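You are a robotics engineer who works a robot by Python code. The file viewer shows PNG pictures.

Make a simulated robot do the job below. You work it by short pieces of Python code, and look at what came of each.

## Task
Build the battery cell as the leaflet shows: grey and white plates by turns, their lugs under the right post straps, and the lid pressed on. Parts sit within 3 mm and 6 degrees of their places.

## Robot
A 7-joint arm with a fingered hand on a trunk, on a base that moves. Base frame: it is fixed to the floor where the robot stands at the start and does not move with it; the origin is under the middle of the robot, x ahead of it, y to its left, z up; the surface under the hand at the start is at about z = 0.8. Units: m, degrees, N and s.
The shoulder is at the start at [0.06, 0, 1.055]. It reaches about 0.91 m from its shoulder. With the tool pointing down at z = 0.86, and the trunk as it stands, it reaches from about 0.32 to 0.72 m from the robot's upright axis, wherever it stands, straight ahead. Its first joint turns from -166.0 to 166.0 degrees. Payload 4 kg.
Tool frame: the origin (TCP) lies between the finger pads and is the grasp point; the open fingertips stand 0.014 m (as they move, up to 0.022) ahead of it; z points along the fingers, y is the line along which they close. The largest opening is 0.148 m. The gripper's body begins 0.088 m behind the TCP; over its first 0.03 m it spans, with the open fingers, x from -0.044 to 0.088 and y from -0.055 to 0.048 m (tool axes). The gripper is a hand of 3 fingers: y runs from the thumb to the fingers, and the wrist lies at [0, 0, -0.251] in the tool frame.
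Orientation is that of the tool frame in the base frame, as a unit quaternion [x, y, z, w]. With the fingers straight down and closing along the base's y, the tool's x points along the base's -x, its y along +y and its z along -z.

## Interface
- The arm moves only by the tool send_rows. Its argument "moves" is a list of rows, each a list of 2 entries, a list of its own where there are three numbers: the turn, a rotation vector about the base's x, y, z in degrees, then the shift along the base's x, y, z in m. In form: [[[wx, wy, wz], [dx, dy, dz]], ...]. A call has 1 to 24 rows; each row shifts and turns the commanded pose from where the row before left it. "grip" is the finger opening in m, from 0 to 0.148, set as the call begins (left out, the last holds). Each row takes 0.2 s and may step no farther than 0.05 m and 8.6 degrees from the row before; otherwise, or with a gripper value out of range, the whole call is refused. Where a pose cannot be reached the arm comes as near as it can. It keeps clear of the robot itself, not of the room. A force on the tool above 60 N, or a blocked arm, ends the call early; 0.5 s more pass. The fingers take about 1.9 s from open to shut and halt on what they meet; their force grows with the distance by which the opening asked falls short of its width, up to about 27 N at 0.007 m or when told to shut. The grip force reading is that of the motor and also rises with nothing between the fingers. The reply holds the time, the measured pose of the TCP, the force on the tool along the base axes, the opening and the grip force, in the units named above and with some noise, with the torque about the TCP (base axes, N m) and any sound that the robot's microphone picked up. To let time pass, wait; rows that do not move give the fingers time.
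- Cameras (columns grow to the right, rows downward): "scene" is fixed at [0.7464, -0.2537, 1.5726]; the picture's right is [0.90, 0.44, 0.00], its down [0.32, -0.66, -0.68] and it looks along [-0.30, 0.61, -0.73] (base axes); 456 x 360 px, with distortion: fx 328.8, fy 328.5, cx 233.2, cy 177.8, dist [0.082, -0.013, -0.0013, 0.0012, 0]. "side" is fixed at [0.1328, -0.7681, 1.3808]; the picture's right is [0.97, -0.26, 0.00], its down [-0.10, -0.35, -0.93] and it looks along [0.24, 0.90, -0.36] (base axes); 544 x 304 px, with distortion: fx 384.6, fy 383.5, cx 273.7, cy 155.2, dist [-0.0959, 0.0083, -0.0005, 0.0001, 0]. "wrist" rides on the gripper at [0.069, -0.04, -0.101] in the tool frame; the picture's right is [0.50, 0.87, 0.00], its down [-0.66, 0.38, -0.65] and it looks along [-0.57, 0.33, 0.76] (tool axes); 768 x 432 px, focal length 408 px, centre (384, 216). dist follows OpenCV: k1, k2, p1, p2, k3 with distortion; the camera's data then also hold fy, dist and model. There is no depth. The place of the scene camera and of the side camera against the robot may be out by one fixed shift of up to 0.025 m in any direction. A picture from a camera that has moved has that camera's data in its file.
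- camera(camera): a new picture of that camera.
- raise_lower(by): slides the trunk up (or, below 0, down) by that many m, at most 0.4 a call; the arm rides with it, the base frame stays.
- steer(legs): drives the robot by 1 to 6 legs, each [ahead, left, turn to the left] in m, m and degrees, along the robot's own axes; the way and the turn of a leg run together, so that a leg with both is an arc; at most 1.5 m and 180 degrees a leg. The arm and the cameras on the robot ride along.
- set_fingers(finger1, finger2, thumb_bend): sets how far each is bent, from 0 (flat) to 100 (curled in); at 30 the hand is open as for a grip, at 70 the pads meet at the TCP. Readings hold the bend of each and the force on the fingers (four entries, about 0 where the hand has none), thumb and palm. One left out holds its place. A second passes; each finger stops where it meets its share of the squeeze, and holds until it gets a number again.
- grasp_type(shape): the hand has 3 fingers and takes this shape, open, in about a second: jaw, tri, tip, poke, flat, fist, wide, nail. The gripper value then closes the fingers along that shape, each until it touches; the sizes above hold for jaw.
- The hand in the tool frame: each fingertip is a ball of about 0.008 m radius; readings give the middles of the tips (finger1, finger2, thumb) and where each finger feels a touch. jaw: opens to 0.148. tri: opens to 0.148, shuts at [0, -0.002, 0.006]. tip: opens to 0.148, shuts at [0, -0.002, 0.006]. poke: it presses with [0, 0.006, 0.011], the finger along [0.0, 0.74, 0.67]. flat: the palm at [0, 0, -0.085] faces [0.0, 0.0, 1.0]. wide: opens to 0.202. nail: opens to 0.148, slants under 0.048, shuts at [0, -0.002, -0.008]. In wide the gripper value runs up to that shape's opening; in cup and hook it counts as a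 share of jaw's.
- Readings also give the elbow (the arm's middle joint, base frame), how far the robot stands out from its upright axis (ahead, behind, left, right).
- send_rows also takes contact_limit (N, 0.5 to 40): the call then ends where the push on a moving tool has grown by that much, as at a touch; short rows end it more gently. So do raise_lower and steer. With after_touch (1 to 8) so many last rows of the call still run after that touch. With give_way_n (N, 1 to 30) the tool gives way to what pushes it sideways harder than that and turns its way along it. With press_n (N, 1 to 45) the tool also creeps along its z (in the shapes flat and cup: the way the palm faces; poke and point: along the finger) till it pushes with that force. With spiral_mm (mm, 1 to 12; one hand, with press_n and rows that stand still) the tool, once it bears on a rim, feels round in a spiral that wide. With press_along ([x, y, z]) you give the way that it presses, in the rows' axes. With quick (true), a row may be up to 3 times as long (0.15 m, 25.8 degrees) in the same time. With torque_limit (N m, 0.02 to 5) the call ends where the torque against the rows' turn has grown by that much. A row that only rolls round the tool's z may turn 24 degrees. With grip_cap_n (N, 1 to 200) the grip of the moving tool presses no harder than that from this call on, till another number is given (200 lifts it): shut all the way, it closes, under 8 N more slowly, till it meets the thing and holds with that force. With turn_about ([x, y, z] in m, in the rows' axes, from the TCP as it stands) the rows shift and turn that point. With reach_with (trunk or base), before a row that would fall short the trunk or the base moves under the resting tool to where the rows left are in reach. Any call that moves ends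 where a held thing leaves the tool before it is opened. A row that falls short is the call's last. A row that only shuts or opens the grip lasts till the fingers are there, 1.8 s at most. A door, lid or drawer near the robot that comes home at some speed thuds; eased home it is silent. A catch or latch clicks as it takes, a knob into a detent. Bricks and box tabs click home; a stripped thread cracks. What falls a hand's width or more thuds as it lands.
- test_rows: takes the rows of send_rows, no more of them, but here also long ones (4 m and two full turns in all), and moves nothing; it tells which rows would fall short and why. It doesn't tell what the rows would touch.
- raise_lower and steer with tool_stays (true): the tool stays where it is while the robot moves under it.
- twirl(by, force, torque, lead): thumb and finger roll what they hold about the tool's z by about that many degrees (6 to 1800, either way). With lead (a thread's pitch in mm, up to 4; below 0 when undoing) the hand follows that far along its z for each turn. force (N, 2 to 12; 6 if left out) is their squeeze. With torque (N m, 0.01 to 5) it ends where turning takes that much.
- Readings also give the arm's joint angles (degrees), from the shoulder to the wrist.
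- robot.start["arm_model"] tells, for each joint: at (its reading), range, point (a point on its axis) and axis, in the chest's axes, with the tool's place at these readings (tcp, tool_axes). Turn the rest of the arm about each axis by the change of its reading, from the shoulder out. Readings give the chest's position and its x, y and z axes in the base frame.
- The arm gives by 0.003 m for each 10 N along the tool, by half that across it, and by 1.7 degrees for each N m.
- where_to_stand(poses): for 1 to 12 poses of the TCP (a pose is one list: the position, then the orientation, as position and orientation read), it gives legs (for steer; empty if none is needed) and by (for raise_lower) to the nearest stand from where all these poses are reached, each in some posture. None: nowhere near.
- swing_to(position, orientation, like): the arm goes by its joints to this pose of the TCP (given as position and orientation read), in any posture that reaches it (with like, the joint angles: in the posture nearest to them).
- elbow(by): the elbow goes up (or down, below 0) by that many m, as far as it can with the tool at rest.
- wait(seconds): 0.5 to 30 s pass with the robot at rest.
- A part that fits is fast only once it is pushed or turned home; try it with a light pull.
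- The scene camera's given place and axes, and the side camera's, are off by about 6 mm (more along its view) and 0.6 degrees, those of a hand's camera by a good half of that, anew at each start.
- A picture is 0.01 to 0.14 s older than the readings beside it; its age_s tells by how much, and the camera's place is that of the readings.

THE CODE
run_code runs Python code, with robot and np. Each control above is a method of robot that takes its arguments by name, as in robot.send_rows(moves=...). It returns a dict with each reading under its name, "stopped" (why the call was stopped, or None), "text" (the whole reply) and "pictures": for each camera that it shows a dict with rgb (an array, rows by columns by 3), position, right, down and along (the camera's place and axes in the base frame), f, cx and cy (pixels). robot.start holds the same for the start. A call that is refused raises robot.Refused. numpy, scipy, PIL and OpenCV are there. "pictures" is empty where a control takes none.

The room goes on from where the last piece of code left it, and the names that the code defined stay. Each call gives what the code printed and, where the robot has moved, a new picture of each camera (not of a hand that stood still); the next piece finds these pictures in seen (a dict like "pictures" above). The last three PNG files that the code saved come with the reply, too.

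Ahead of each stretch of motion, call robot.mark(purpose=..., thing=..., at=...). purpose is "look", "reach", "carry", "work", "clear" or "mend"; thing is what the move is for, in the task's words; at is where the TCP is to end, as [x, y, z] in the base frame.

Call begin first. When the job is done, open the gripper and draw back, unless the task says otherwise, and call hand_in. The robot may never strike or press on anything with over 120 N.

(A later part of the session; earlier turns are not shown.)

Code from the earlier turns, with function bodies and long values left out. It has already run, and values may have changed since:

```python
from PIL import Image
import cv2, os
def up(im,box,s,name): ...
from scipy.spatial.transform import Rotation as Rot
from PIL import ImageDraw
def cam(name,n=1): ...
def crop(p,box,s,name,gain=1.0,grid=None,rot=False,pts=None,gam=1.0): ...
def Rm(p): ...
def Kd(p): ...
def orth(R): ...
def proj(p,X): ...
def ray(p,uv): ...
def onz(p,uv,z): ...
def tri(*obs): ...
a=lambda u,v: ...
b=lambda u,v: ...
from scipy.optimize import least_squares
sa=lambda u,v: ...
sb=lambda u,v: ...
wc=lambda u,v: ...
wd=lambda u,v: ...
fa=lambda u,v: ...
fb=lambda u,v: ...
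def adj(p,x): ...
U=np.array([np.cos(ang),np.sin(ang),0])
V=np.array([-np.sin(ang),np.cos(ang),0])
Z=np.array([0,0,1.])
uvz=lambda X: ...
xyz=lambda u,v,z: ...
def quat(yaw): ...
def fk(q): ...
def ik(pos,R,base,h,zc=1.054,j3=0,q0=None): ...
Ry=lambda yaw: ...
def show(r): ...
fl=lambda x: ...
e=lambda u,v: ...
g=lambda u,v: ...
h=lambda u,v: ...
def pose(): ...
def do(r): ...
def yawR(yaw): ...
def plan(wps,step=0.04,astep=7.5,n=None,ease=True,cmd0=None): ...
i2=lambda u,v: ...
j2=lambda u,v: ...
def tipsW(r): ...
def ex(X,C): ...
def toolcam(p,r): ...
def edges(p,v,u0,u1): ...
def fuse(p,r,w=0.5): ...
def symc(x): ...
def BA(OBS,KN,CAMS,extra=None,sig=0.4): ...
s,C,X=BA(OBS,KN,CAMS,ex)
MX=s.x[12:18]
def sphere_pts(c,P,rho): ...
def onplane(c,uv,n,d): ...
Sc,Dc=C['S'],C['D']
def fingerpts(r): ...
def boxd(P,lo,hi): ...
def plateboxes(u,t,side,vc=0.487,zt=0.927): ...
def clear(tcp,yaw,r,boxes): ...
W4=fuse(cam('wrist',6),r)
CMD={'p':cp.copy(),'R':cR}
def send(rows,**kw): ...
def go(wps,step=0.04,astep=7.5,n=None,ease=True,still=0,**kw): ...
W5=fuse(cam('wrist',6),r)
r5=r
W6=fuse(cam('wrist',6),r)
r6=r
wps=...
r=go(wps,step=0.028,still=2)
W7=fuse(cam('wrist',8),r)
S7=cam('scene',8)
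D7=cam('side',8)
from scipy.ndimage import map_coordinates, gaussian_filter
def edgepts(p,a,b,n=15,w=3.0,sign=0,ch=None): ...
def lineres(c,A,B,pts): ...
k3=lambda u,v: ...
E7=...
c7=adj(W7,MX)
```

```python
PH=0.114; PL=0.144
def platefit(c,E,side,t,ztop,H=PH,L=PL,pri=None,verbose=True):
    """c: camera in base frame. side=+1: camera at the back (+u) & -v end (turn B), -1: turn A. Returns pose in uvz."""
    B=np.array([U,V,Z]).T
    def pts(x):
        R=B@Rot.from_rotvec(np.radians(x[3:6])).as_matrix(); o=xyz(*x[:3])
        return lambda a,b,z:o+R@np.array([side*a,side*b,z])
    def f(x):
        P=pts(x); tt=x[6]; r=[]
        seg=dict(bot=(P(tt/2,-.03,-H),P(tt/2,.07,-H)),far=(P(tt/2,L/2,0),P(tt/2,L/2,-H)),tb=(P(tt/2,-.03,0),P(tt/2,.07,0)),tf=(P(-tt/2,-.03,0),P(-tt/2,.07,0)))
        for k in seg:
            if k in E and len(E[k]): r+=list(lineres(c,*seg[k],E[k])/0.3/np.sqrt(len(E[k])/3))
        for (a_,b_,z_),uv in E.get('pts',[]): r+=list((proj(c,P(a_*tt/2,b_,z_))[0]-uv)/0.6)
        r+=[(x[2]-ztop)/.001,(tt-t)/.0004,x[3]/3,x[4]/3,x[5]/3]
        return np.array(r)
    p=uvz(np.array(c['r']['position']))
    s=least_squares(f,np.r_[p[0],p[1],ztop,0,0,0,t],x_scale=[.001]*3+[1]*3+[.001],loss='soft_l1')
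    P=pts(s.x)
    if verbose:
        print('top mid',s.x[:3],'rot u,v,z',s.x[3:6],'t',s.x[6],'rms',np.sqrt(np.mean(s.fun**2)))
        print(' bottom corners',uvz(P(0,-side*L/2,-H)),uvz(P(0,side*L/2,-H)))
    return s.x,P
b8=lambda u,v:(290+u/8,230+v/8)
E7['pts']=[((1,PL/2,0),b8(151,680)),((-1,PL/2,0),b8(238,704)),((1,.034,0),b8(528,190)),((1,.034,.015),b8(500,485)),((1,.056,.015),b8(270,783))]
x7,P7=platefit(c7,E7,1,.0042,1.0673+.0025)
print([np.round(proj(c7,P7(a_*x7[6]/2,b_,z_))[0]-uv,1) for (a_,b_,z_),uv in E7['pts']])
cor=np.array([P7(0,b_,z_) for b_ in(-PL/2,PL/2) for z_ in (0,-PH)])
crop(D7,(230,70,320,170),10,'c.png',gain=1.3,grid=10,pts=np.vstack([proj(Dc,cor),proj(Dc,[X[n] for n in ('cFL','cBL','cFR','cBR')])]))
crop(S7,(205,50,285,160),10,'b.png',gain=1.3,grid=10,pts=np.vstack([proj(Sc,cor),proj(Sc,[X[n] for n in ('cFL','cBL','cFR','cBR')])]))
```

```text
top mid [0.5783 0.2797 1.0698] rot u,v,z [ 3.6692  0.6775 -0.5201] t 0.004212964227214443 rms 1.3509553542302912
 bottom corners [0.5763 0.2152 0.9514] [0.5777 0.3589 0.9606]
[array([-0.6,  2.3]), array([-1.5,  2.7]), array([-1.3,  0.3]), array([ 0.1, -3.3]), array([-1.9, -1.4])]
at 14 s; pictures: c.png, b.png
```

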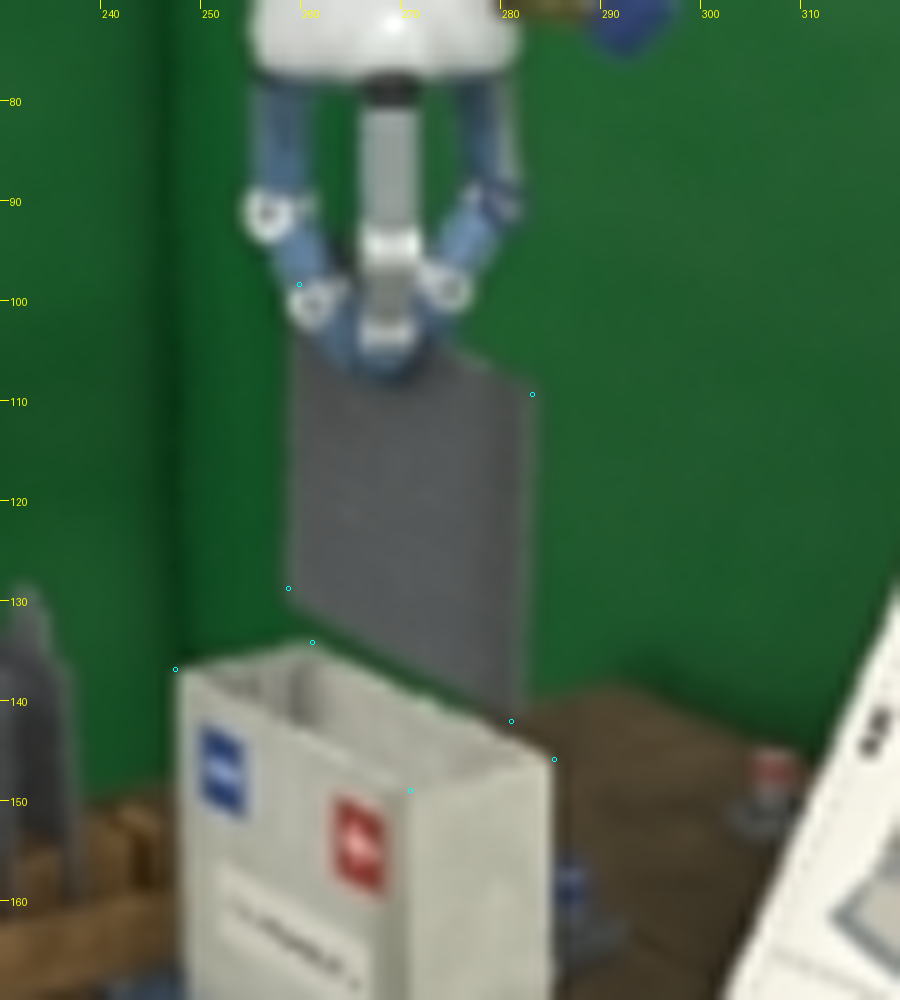

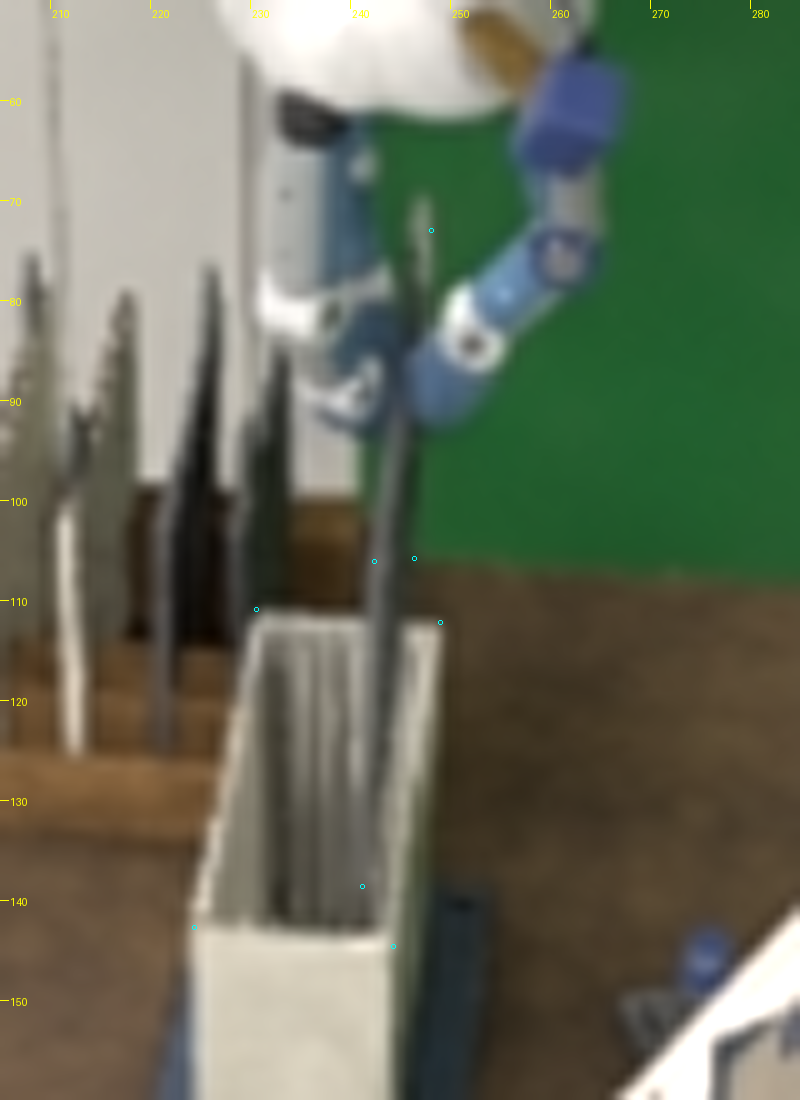

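```python
W5['r']=r5; W6['r']=r6
crop(W5,(290,230,400,360),8,'a.png',gain=1.5,grid=10)
crop(W4,(300,190,410,320),8,'b.png',gain=1.5,grid=10)
d7=lambda u,v:(230+u/10,70+v/10)
F7=dict(l=edgepts(D7,d7(292,360),d7(287,585),n=10,w=2),r=edgepts(D7,d7(539,405),d7(526,700),n=12,w=2),b=edgepts(D7,d7(305,612),d7(490,708),n=10,w=1.5),t=edgepts(D7,d7(460,352),d7(522,381),n=4,w=2),
   cl=edgepts(D7,d7(178,690),d7(186,960),n=10,w=2),cr=edgepts(D7,d7(553,780),d7(553,990),n=10,w=2))
crop(D7,(240,90,300,175),14,'c.png',gain=1.5,grid=10,pts=np.vstack(list(F7.values())))
for k in F7:
    Q=np.array([uvz(onplane(Dc,q,U,{'l':.576,'r':.580,'b':.576,'t':.580,'cl':.529,'cr':.587}[k])) for q in F7[k]])
    if k in 'bt': pf=np.polyfit(Q[:,1]-.28,Q[:,2],1)
    else: pf=np.polyfit(Q[:,2]-(1.01 if len(k)==1 else .9),Q[:,1],1)
    print(k,'slope deg',np.degrees(pf[0]).round(2),'at mid',pf[1].round(4))
```

```text
l slope deg -2.26 at mid 0.3562
r slope deg -2.3 at mid 0.2091
b slope deg 0.97 at mid 0.9548
t slope deg 6.26 at mid 1.0752
cl slope deg 1.12 at mid 0.3566
cr slope deg 1.53 at mid 0.2063
at 14 s; pictures: a.png, b.png, c.png
```

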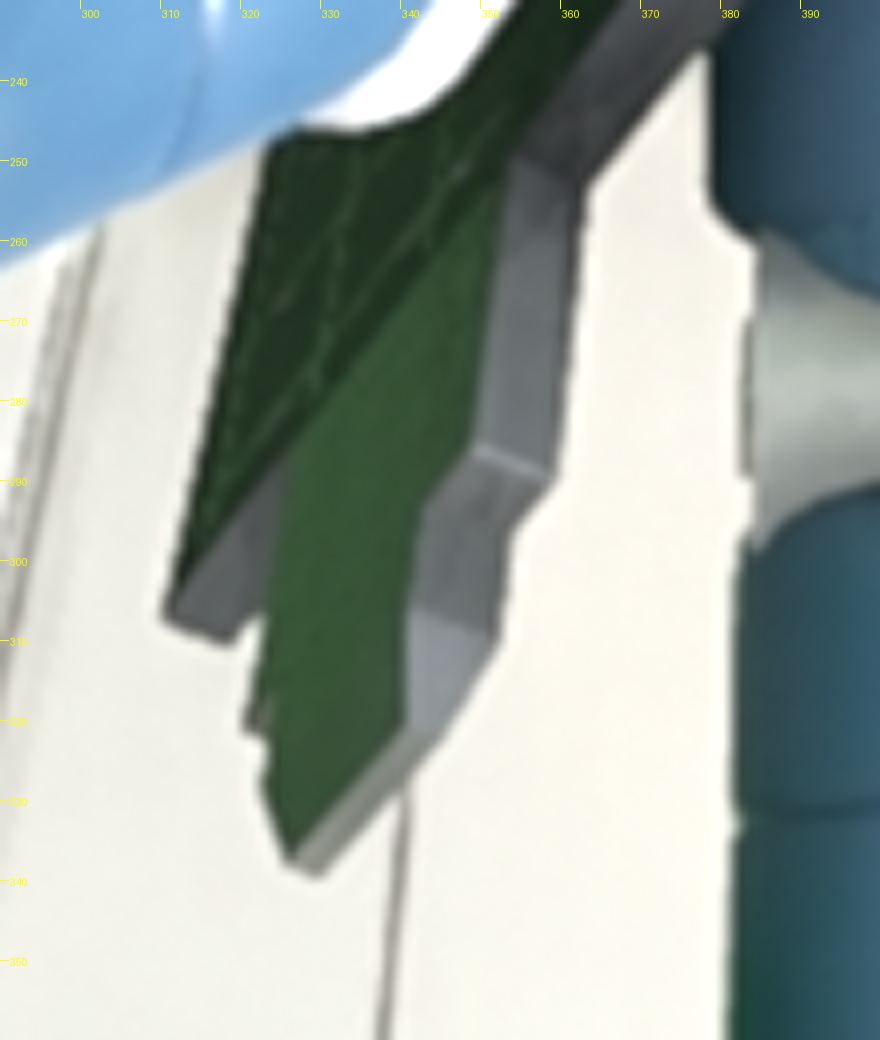

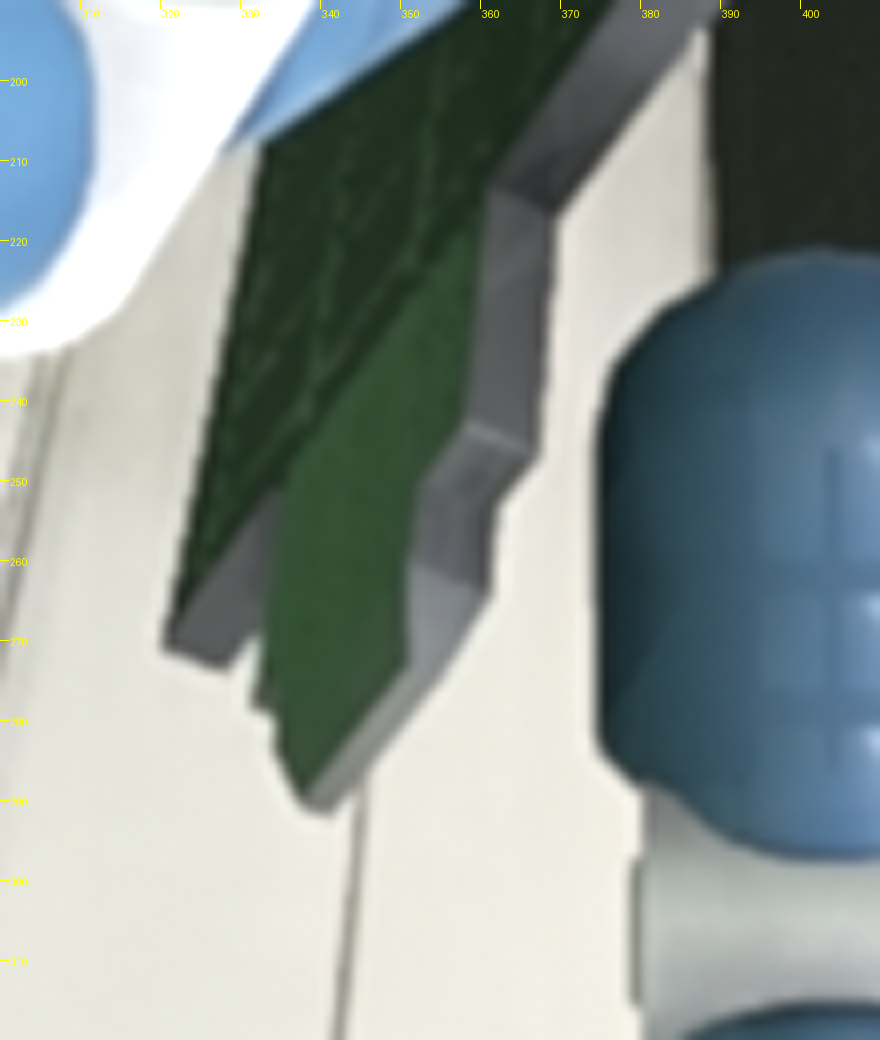

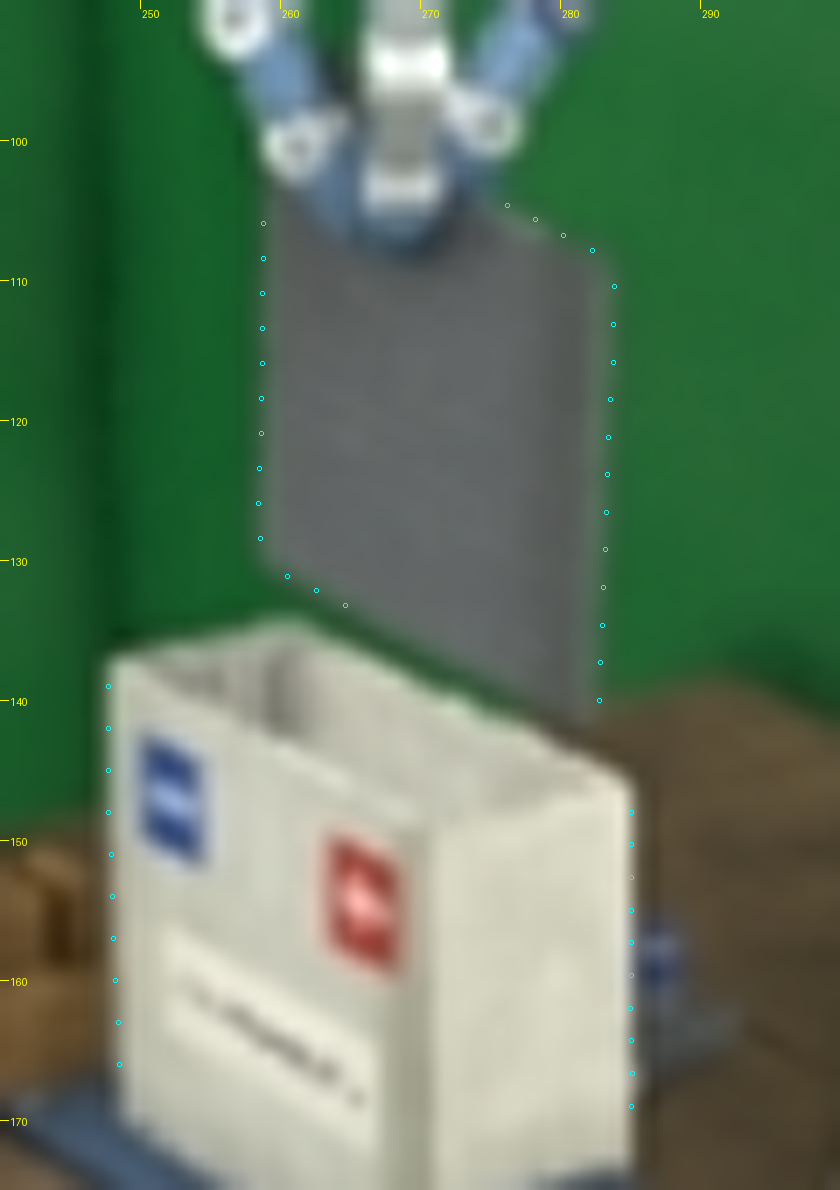

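```python
c5=adj(W5,MX); c4=adj(W4,MX)
E5=dict(far=edgepts(W5,b8(262,160),b8(168,590),n=8),tb=edgepts(W5,k3(1012,8),k3(650,495)),tf=edgepts(W5,k3(1078,8),k3(655,565)))
f5=dict(c=(1,b8(162,618)),cf=(-1,b8(232,648)),base=(1,b8(508,150)),sh=(1,b8(473,443)),shf=(1,b8(243,732)),tipf=(.4,b8(290,860)),tipn=(.4,b8(405,720)))
f7=dict(c=(1,b8(152,678)),cf=(-1,b8(238,704)),base=(1,b8(528,190)),sh=(1,b8(503,488)),shf=(1,b8(271,783)),tipf=(.4,b8(329,913)),tipn=(.4,b8(443,772)))
nom=dict(c=(.072,0),cf=(.072,0),base=(.034,0),sh=(.034,.015),shf=(.056,.015),tipf=(.0505,.025),tipn=(.0395,.025))
Bm=np.array([U,V,Z]).T
def mk(x):
    R=Bm@Rot.from_rotvec(np.radians(x[3:6])).as_matrix(); o=xyz(*x[:3]); return lambda a,b,z:o+R@np.array([a,b,z])
def f(x):
    t,H,lv,lw,sh,tp,tw=x[12:19]; r=[]
    m=dict(c=(.072,0),cf=(.072,0),base=(lv-lw,0),sh=(lv-lw,sh),shf=(lv+lw,sh),tipf=(lv+tw,tp),tipn=(lv-tw,tp))
    for xx,c,E,F in ((x[:6],c5,E5,f5),(x[6:12],c7,E7,f7)):
        P=mk(xx)
        seg=dict(bot=(P(t/2,-.03,-H),P(t/2,.07,-H)),far=(P(t/2,.072,0),P(t/2,.072,-H)),tb=(P(t/2,-.03,0),P(t/2,.07,0)),tf=(P(-t/2,-.03,0),P(-t/2,.07,0)))
        for k in seg:
            if k in E: r+=list(lineres(c,*seg[k],E[k])/0.3/np.sqrt(len(E[k])/3))
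        for k,(a_,uv) in F.items(): r+=list((proj(c,P(a_*t/2,*m[k]))[0]-uv)/.5)
    P=mk(x[6:12]); Dk=adj(Dc,[x[19],x[20],0,0,0,x[21]])
    for k,A,B in (('l',P(-t/2,.072,0),P(-t/2,.072,-H)),('r',P(t/2,-.072,0),P(t/2,-.072,-H)),('b',P(-t/2,.072,-H),P(-t/2,-.072,-H)),('t',P(t/2,.072,0),P(t/2,-.072,0)),('cl',X['cFL'],X['cFL']-[0,0,.1]),('cr',X['cBR'],X['cBR']-[0,0,.1])):
        r+=list(lineres(Dk,A,B,F7[k])/0.25/np.sqrt(len(F7[k])/4))
    r+=[(x[2]-.9265)/.001,x[3]/.15,(H-.115)/.004,(lv-.045)/.001,x[19]/1.5,x[20]/1.5,x[21]/.3,(x[6]-.5779)/.001]
    return np.array(r)
x0=np.r_[.551,.487,.9265,0,0,0,x7[:6],.0042,.114,.045,.011,.015,.025,.0055,0,0,0]
s7=least_squares(f,x0,x_scale='jac',loss='soft_l1'); sd=np.sqrt(np.diag(np.linalg.inv(s7.jac.T@s7.jac)))
print(s7.x[:6],s7.x[6:12],s7.x[12:],np.sqrt(np.mean(s7.fun**2)),sd[6:],sep='\n')
P=mk(s7.x[6:12]); H=s7.x[13]; print(uvz(P(0,-.072,-H)),uvz(P(0,.072,-H)))
print(s7.fun.round(1))
```

```text
[ 0.5532  0.4867  0.9259 -0.0226  2.618   0.1163]
[ 0.5788  0.279   1.0708  2.4802  1.0058 -0.1279]
[ 0.0042  0.1162  0.0443  0.0106  0.0167  0.0257  0.0051 -0.1182  0.3622 -0.2402]
0.9105472899046392
[0.0003 0.0011 0.0007 0.3762 0.1298 0.148  0.0001 0.001  0.0004 0.0002 0.0003 0.0003 0.0002 0.3238 0.7827 0.295 ]
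[0.5766 0.2121 0.9517] [0.577  0.3559 0.9579]
[-0.7 -0.4  0.   0.   0.2  0.4  0.6  0.6  0.1  0.1  0.   0.1  0.1  0.2  0.1  0.1  0.2  0.1  0.1  0.1  0.1  0.1  0.2 -0.1 -0.1 -0.2 -0.1 -0.2 -0.3 -0.2 -0.2
 -0.2 -0.3 -0.2  0.2  0.1  0.1 -0.1 -1.1  0.5  0.8  0.3  1.6 -1.1 -1.   1.3  0.2 -1.4  0.3 -0.6  0.3  1.2  0.4  0.4  0.3  0.2 -0.   0.  -0.2 -0.2 -0.4 -0.
 -0.8 -0.6 -1.1 -1.7 -1.2 -4.4 -3.9 -3.4 -2.9 -2.6 -2.1 -1.6 -1.3  0.3  0.1  0.1  0.  -0.1 -0.2 -0.3 -0.4 -0.4 -0.6 -0.6 -0.9 -0.8  0.7  0.7  0.7  0.3  0.3
  0.3  0.2 -0.  -0.  -0.  -0.2 -0.1 -0.5  0.1  1.3 -1.6  1.7 -1.5 -2.1 -1.6 -0.4 -2.5  0.1 -1.7  0.1  0.1 -0.4  0.8  0.8  0.8  0.6  0.4  0.4  0.3  0.4  0.4
 -0.1 -0.  -0.2 -0.5 -0.3 -0.3 -0.5 -0.6 -0.8 -0.8 -0.8 -0.8 -1.   1.   0.4  0.2 -2.1 -1.3 -0.2  0.4 -0.5 -0.2  0.   0.1 -0.1 -0.2 -0.1 -0.3 -0.6 -0.7  0.7
  0.6  0.5  0.4  0.5  0.4  0.3  0.3 -0.1 -0.  -0.6 -0.2  0.3 -0.7 -0.1  0.2 -0.8  0.9]
at 14 s; pictures: none, as the robot has not moved
```

```python
print(proj(c7,[xyz(.5175,.559,.9265),xyz(.5175,.559,.89)]))
E7.pop('far'); f7.pop('c')
s7=least_squares(f,x0,x_scale='jac',loss='soft_l1'); sd=np.sqrt(np.diag(np.linalg.inv(s7.jac.T@s7.jac)))
print(s7.x[:6],s7.x[6:12],s7.x[12:],np.sqrt(np.mean(s7.fun**2)),sd[6:],sep='\n')
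P=mk(s7.x[6:12]); H=s7.x[13]; print(uvz(P(0,-.072,-H)),uvz(P(0,.072,-H)))
print(s7.fun.round(1))
```

```text
[[307.3617 317.7997]
 [312.518  288.9609]]
[ 0.5533  0.4862  0.9262 -0.0252  2.3566  0.1409]
[0.5786 0.2794 1.0707 1.8146 0.863  0.4534]
[ 0.0041  0.1158  0.0449  0.0108  0.0163  0.0253  0.0052 -0.0147  0.4755 -0.1656]
0.4284325226700283
[0.0003 0.0009 0.0006 0.3129 0.1189 0.1449 0.0001 0.0009 0.0003 0.0002 0.0002 0.0002 0.0001 0.3194 0.7548 0.2542]
[0.5774 0.2111 0.9526] [0.5763 0.3551 0.9572]
[-0.4 -0.2  0.1  0.1  0.2  0.3  0.3  0.2  0.1  0.1  0.1  0.2  0.1  0.2  0.2  0.2  0.2  0.2  0.2  0.2  0.2  0.2  0.3 -0.2 -0.2 -0.3 -0.2 -0.3 -0.3 -0.3 -0.3
 -0.3 -0.3 -0.2  0.2  0.1  0.1 -0.1 -0.6  0.4  1.2  0.1  1.4 -0.4 -0.5  0.3 -0.6 -0.8  0.1 -0.3  0.4  1.  -0.2 -0.  -0.1  0.  -0.1  0.1 -0.   0.1  0.1  0.6
 -0.1  0.2 -0.2 -0.6  0.  -0.1 -0.2 -0.2 -0.1 -0.  -0.1 -0.  -0.   0.  -0.   0.  -0.   0.1  0.1  0.1  0.2 -0.1 -0.   0.1  0.1 -0.   0.1  0.1  0.1  0.2 -0.
  2.7  0.1 -0.4  0.1 -0.5 -0.1 -0.7  0.2 -0.1 -0.1  1.  -0.1  0.3  0.3  0.3  0.3  0.1  0.1  0.1  0.2  0.3 -0.2  0.1  0.  -0.2  0.   0.  -0.1 -0.2 -0.3 -0.2
 -0.2 -0.2 -0.3  0.2 -0.1 -0.  -1.8 -0.8  0.5  1.4 -0.5 -0.2 -0.   0.1 -0.2 -0.3 -0.2 -0.4 -0.7 -0.8  0.6  0.5  0.4  0.4  0.4  0.3  0.2  0.1 -0.2 -0.2 -0.3
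 -0.2  0.2 -0.1 -0.   0.3 -0.6  0.7]
at 14 s; pictures: none, as the robot has not moved
```

```python
def rectify(c,o,A,B,ra,rb,res=0.0002,gain=1.2,name=None,ticks=0.01,gam=1.0):
    aa=np.arange(ra[0],ra[1],res*np.sign(ra[1]-ra[0])); bb=np.arange(rb[0],rb[1],res*np.sign(rb[1]-rb[0]))
    Pw=o+aa[None,:,None]*A+bb[:,None,None]*B; q=proj(c,Pw.reshape(-1,3)).reshape(len(bb),len(aa),2).astype(np.float32)-.5
    im=cv2.remap(c['f32'],q[...,0],q[...,1],cv2.INTER_CUBIC)
    if name:
        I=Image.fromarray((255*(np.clip(im*gain,0,255)/255)**gam).astype(np.uint8)); d=ImageDraw.Draw(I)
        for t in np.arange(np.ceil(min(ra)/ticks),np.floor(max(ra)/ticks)+1)*ticks:
            x=abs(t-ra[0])/res; d.line([(x,0),(x,8)],fill=(255,255,0)); d.text((x+2,8),'%.0f'%(t*1000),fill=(255,255,0))
        for t in np.arange(np.ceil(min(rb)/ticks),np.floor(max(rb)/ticks)+1)*ticks:
            y=abs(t-rb[0])/res; d.line([(0,y),(8,y)],fill=(255,255,0)); d.text((10,y-4),'%.0f'%(t*1000),fill=(255,255,0))
        I.save(name)
    return im,aa,bb
def top(c,z,rv,ru,res=0.000125,**kw): return rectify(c,np.array([0,0,z]),V,U,rv,ru,res=res,**kw)
im,aa,bb=top(C['W1'],.9392,(.37,.19),(.60,.515),name='a.png')
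top(c7,.9392,(.37,.25),(.60,.56),name='b.png')
top(C['W1'],.9262,(.57,.40),(.565,.415),name='c.png',gain=1.5)
```

```text
at 14 s; pictures: a.png, b.png, c.png
```

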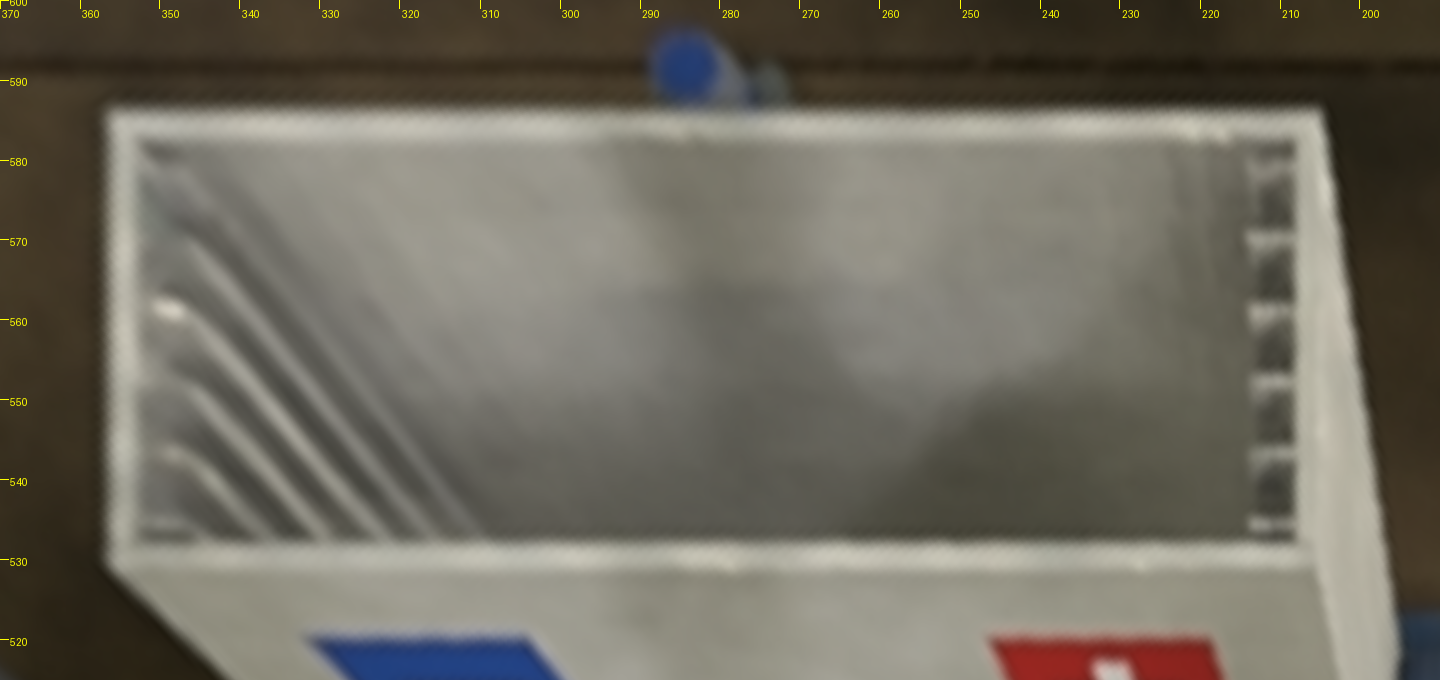

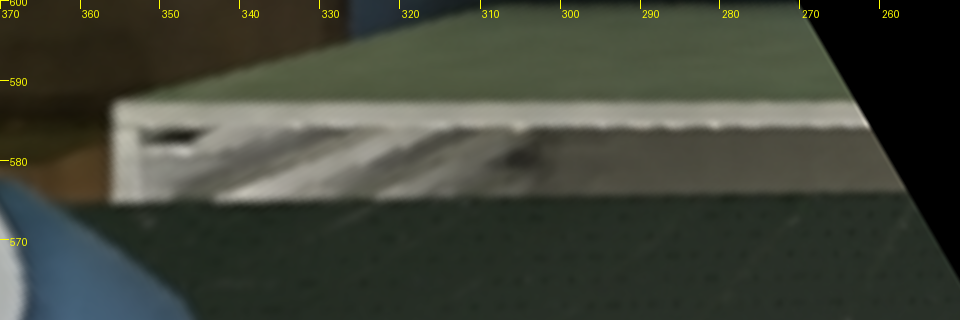

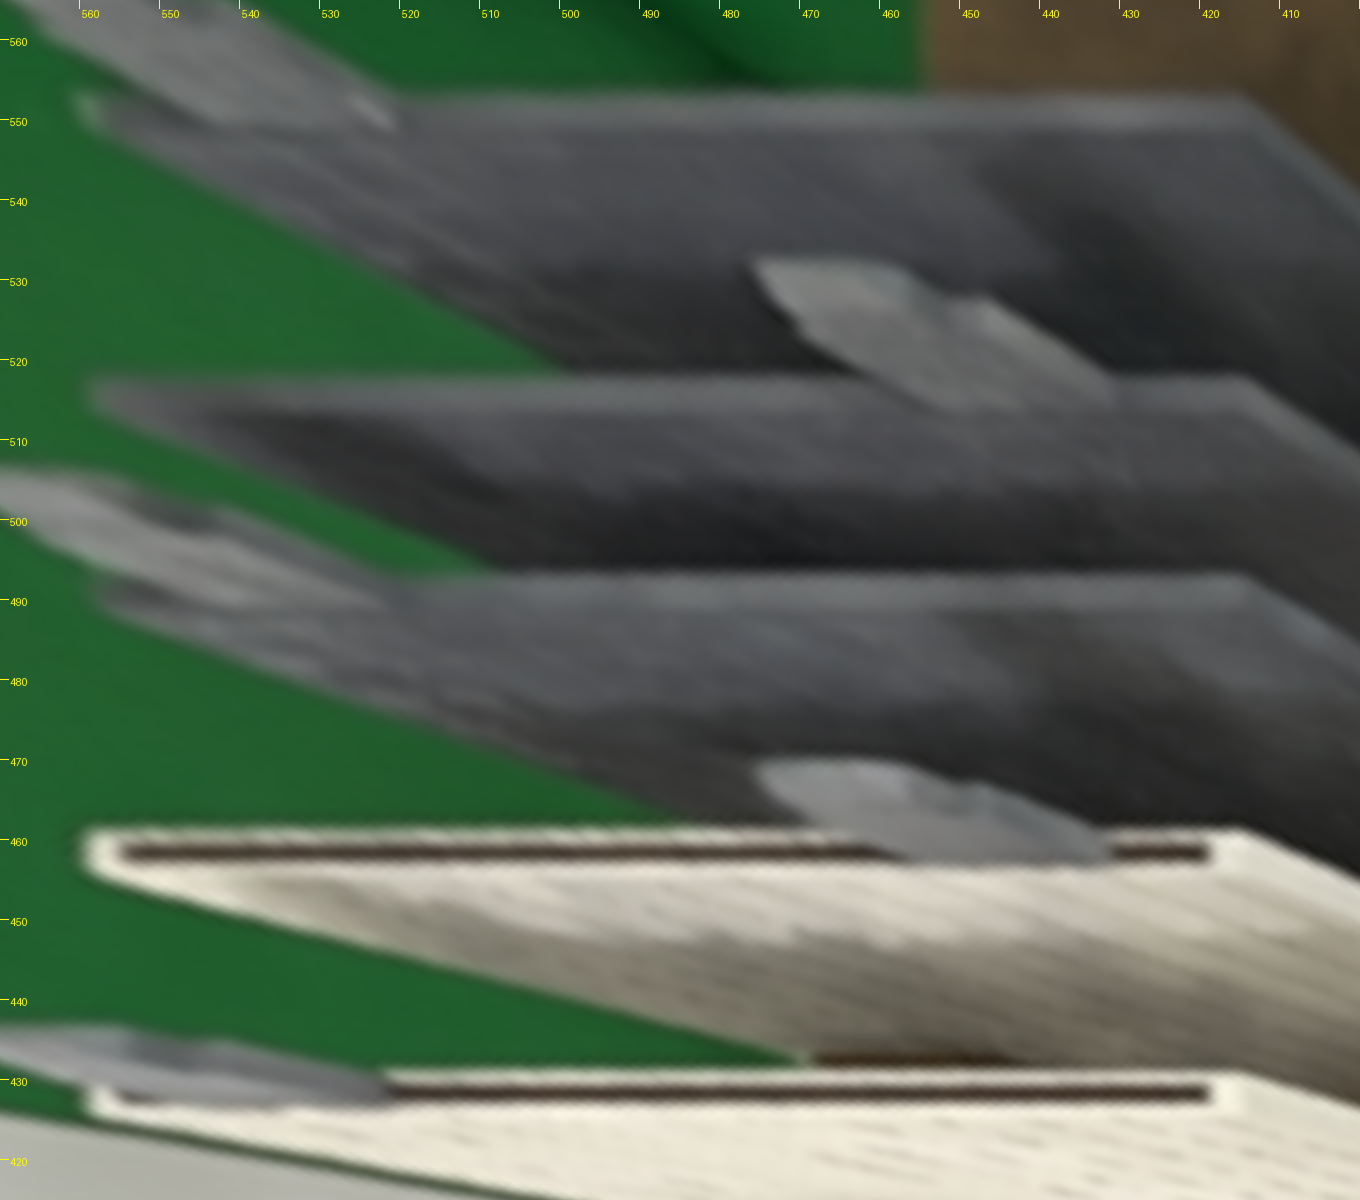

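```python
PH=0.1158
def Rp(th): return Rot.from_matrix(Bm)*Rot.from_rotvec(np.radians(th))
def hold(x):
    """plate pose (top mid, rot) now -> function giving the commanded TCP pose for a wanted pose of the plate's bottom middle"""
    R0=Rp(x[3:6]); b0=xyz(*x[:3])+R0.apply([0,0,-PH]); p0=CMD['p'].copy(); Rc0=CMD['R']
    def w(u,v,z,th=0,tv=0,tz=0):
        dR=Rp([th,tv,tz])*R0.inv(); return (xyz(u,v,z)+dR.apply(p0-b0),dR*Rc0)
    return w
def rows_to(wps):
    rows=[]; p,R=CMD['p'],CMD['R']
    for q,Q in wps:
        rows.append([fl(np.degrees((Q*R.inv()).as_rotvec())),fl(q-p)]); p,R=q,Q
    return rows
w=hold(s7.x[6:12]); us=.5767
wps=[w(us,.2824,.951,2.5,.3,.15),w(us,.2820,.9460,3),w(us,.2820,.9425,3),w(us,.2818,.9398,3),w(us,.2798,.9385,3),w(us,.2798,.9355,2.7),w(us,.2800,.931,2.0),w(us,.2802,.927,1.2)]
for q,Q in wps: print(uvz(q))
r=send(rows_to(wps),contact_limit=3)
W8=fuse(cam('wrist',8),r); S8=cam('scene',8); D8=cam('side',8)
crop(W8,(280,0,580,370),4,'a.png',gain=1.4,grid=20,gam=.8)
crop(S8,(205,50,285,160),10,'b.png',gain=1.3,grid=10)
crop(D8,(230,70,320,170),10,'c.png',gain=1.3,grid=10)
```

```text
[0.574  0.287  1.0641]
[0.5735 0.2856 1.0591]
[0.5735 0.2856 1.0556]
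[0.5735 0.2854 1.0529]
[0.5735 0.2834 1.0516]
[0.5735 0.284  1.0486]
[0.5735 0.2856 1.044 ]
[0.5735 0.2873 1.04  ]
stopped None; time 15.8; position [0.4514, 0.4562, 1.0411]; orientation [0.811, -0.584, 0.01, -0.004]; ft_force [0.6, -0.3, -3.9]; moment [0.02, 0.05, -0.01]; finger_gap 0.0043; grasp_force 27.2; finger forces [0.1, 0.1, 0.0, 0.1, 24.3, 0.0]; fingertips [[0.0051, 0.0035, 0.0034], [-0.0049, 0.0044, 0.0042], [-0.0002, -0.009, 0.0058]]; joint angles [7.2, 20.6, 24.4, 89.6, -10.0, 71.1, -154.1]; robot x, y, heading [0.0194, 0.1567, 25.5]; trunk travel left (down, up) [-0.49, 0.1]; 
uvz [0.5738 0.2874 1.0411] yaw 108.49 z [ 0.0181 -0.0116 -0.9998]
['touch: [-, -, [-0.0007, -0.005, 0.0049]]', "joints allow a turn about the tool's z of: [360.0, -20.0]"]
cmd [0.5735 0.2873 1.04  ] err mm [0.4 0.1 1.1] deg [-0.05 -0.18  0.05] bend [71.0, 71.0, 68.0]
at 16 s; pictures: scene, wrist, side, a.png, b.png, c.png
```

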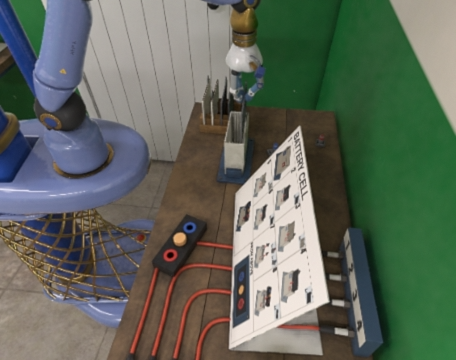

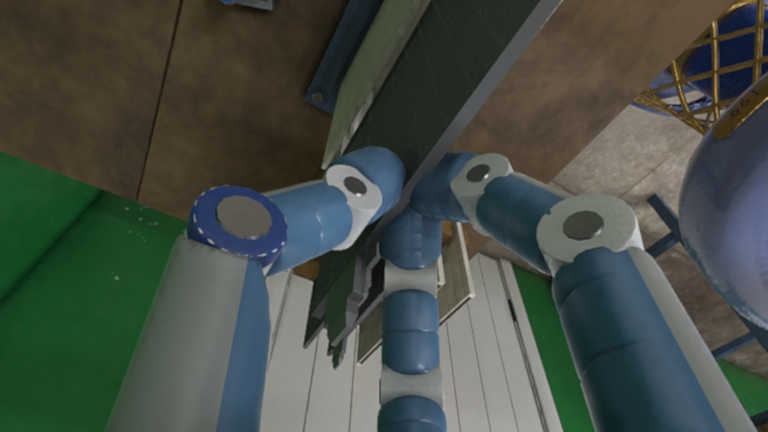

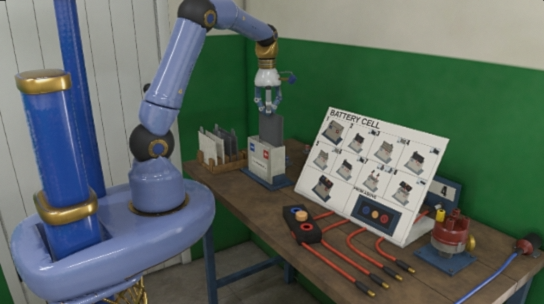

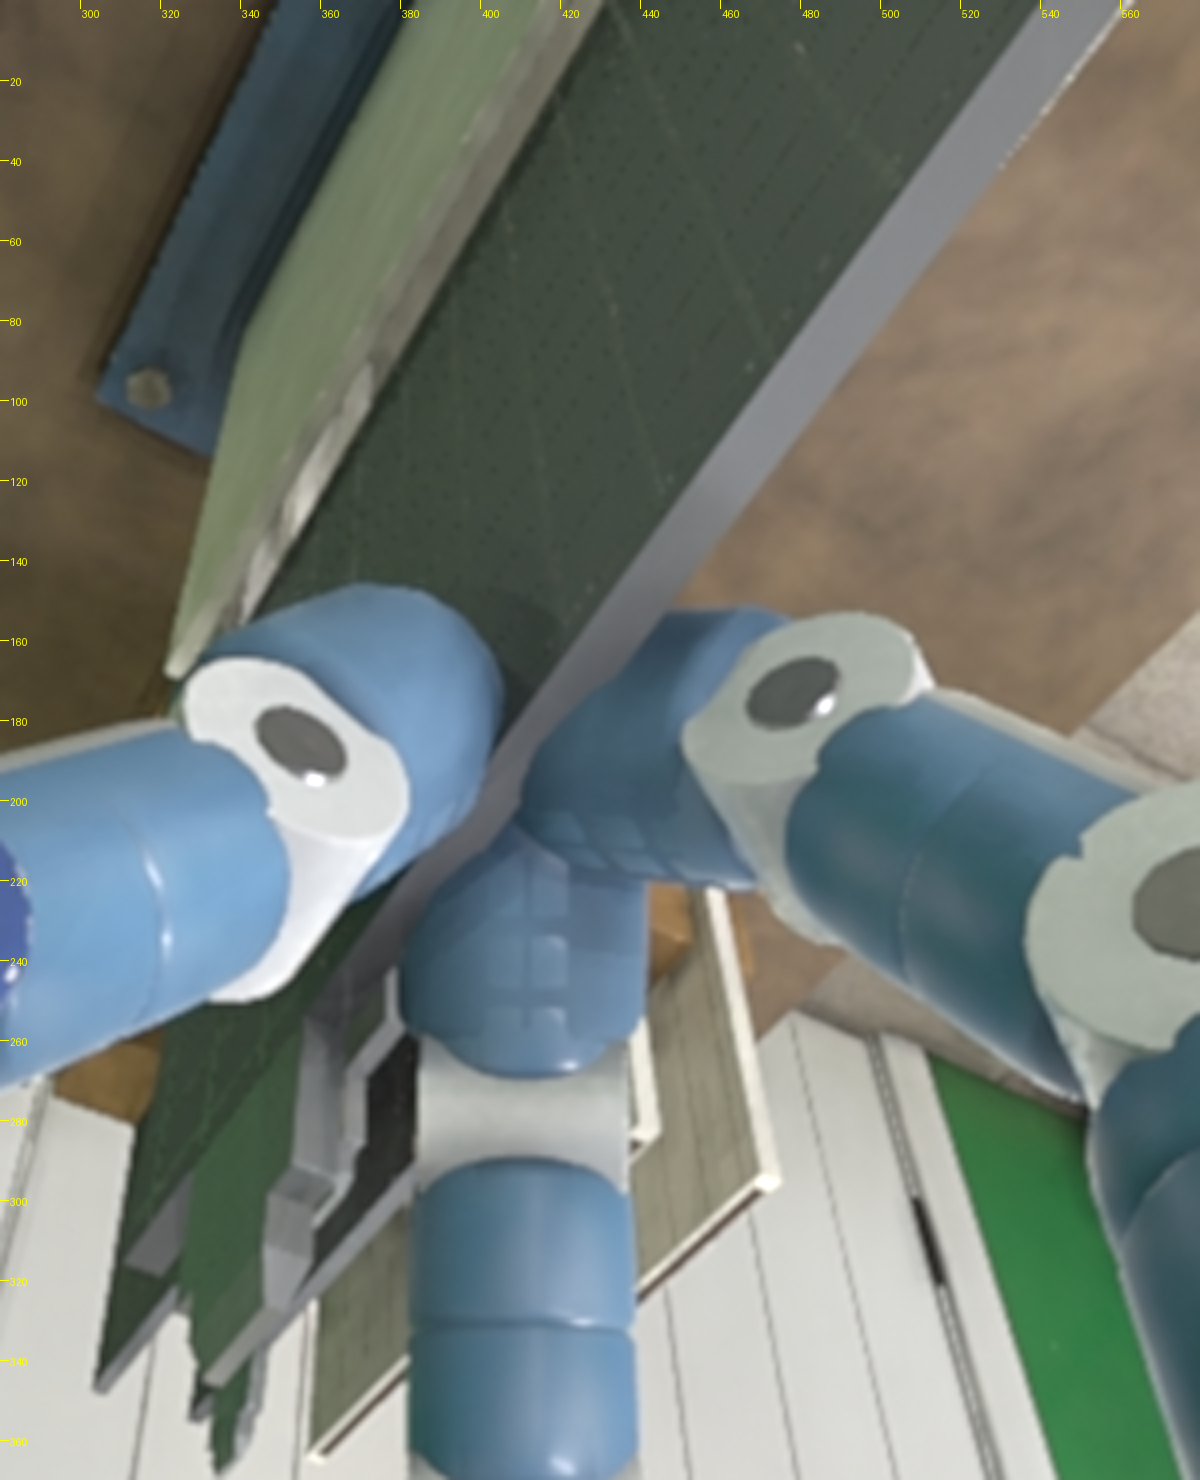

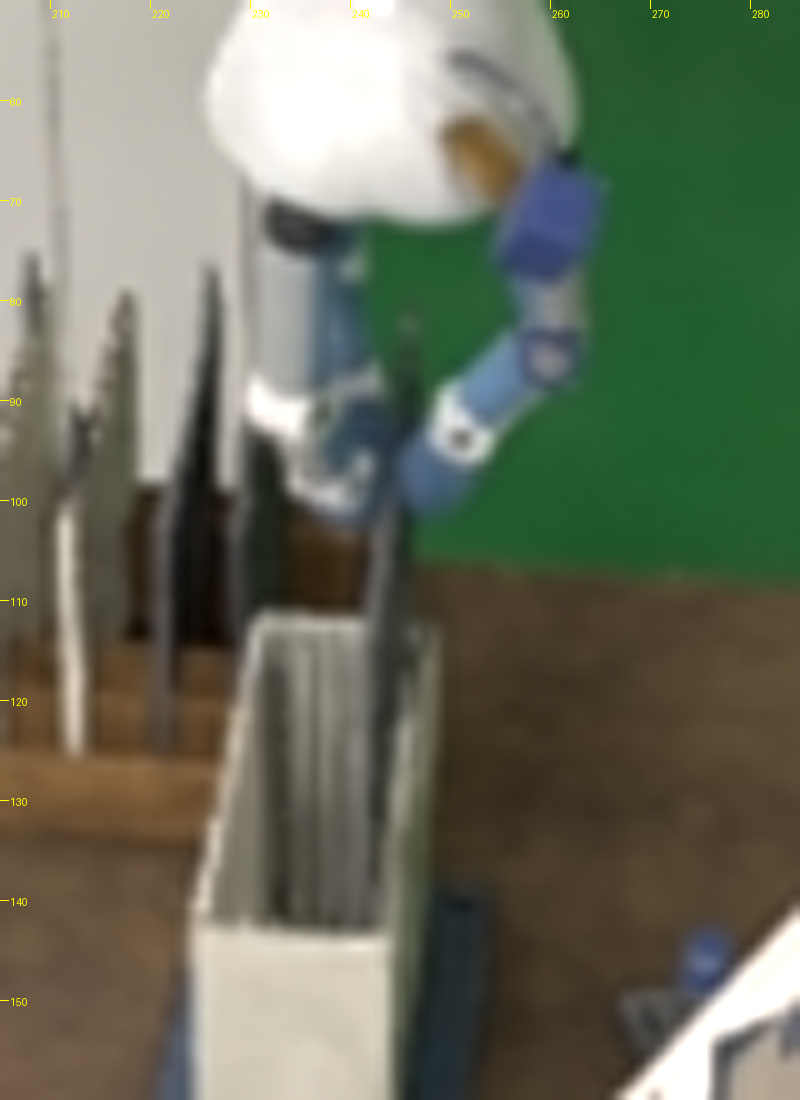

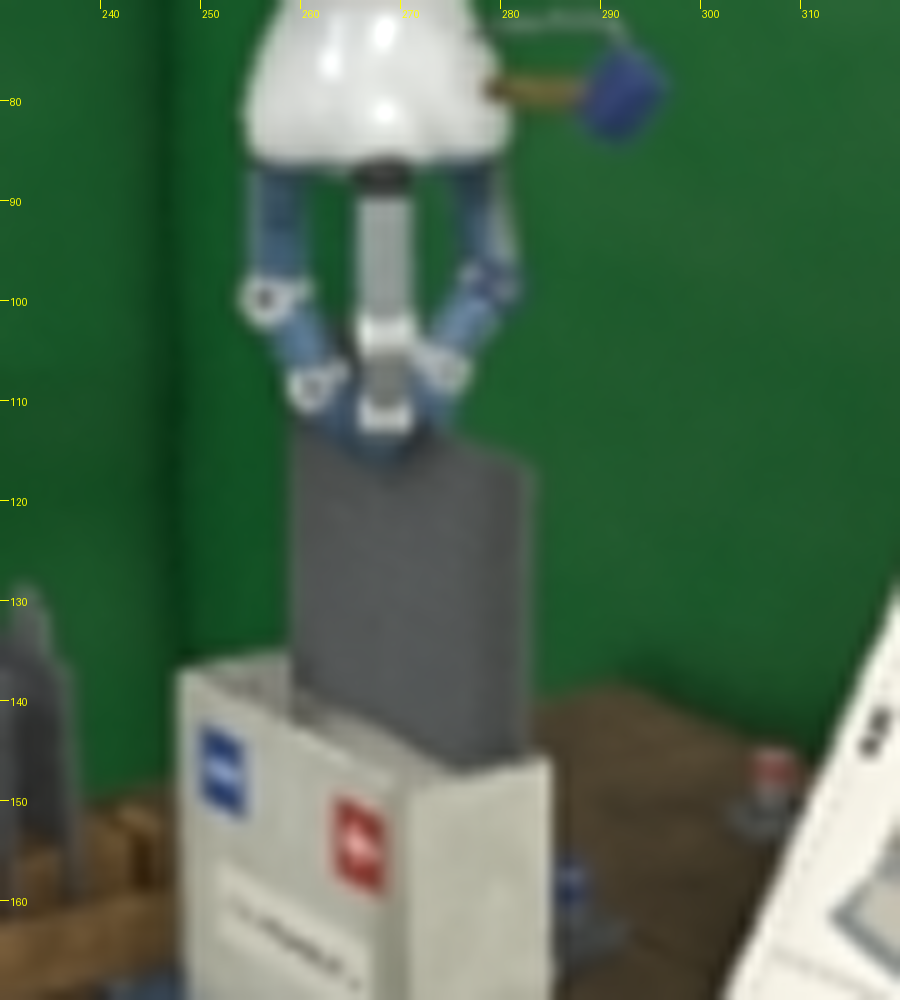

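```python
wps=[w(us,.2803,.920,.3),w(us,.2803,.908,0),w(us,.2803,.890,0),w(us,.2803,.870,0),w(us,.2803,.852,0),w(us,.2803,.8425,0)]
for q,Q in wps: print(uvz(q))
r=send(rows_to(wps),contact_limit=4)
W9=fuse(cam('wrist',8),r); S9=cam('scene',8)
crop(W9,(240,0,680,370),3,'a.png',gain=1.4,grid=20,gam=.8)
crop(S9,(205,70,285,160),10,'b.png',gain=1.3,grid=10)
```

```text
[0.5735 0.2892 1.0328]
[0.5735 0.2898 1.0208]
[0.5735 0.2898 1.0028]
[0.5735 0.2898 0.9828]
[0.5735 0.2898 0.9648]
[0.5735 0.2898 0.9553]
stopped None; time 19.6; position [0.4492, 0.4573, 0.9566]; orientation [0.811, -0.585, 0.018, 0.002]; ft_force [-0.2, -0.4, -2.4]; moment [0.01, 0.03, 0.0]; finger_gap 0.0043; grasp_force 26.9; finger forces [0.0, 0.0, 0.0, 0.0, 24.4, 0.0]; fingertips [[0.0051, 0.0035, 0.0034], [-0.0049, 0.0044, 0.0042], [-0.0002, -0.009, 0.0058]]; joint angles [5.6, 25.7, 23.3, 98.0, -13.9, 58.8, -150.2]; robot x, y, heading [0.0194, 0.1567, 25.5]; trunk travel left (down, up) [-0.49, 0.1]; 
uvz [0.5721 0.2891 0.9566] yaw 108.41 z [ 0.0176 -0.0316 -0.9993]
['touch: [-, -, [0.0005, -0.005, 0.0048]]', "joints allow a turn about the tool's z of: [360.0, -60.0]"]
cmd [0.5735 0.2898 0.9553] err mm [-1.3 -0.7  1.3] deg [ 0.01 -0.16 -0.05] bend [71.0, 71.0, 68.0]
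at 20 s; pictures: scene, wrist, side, a.png, b.png
```

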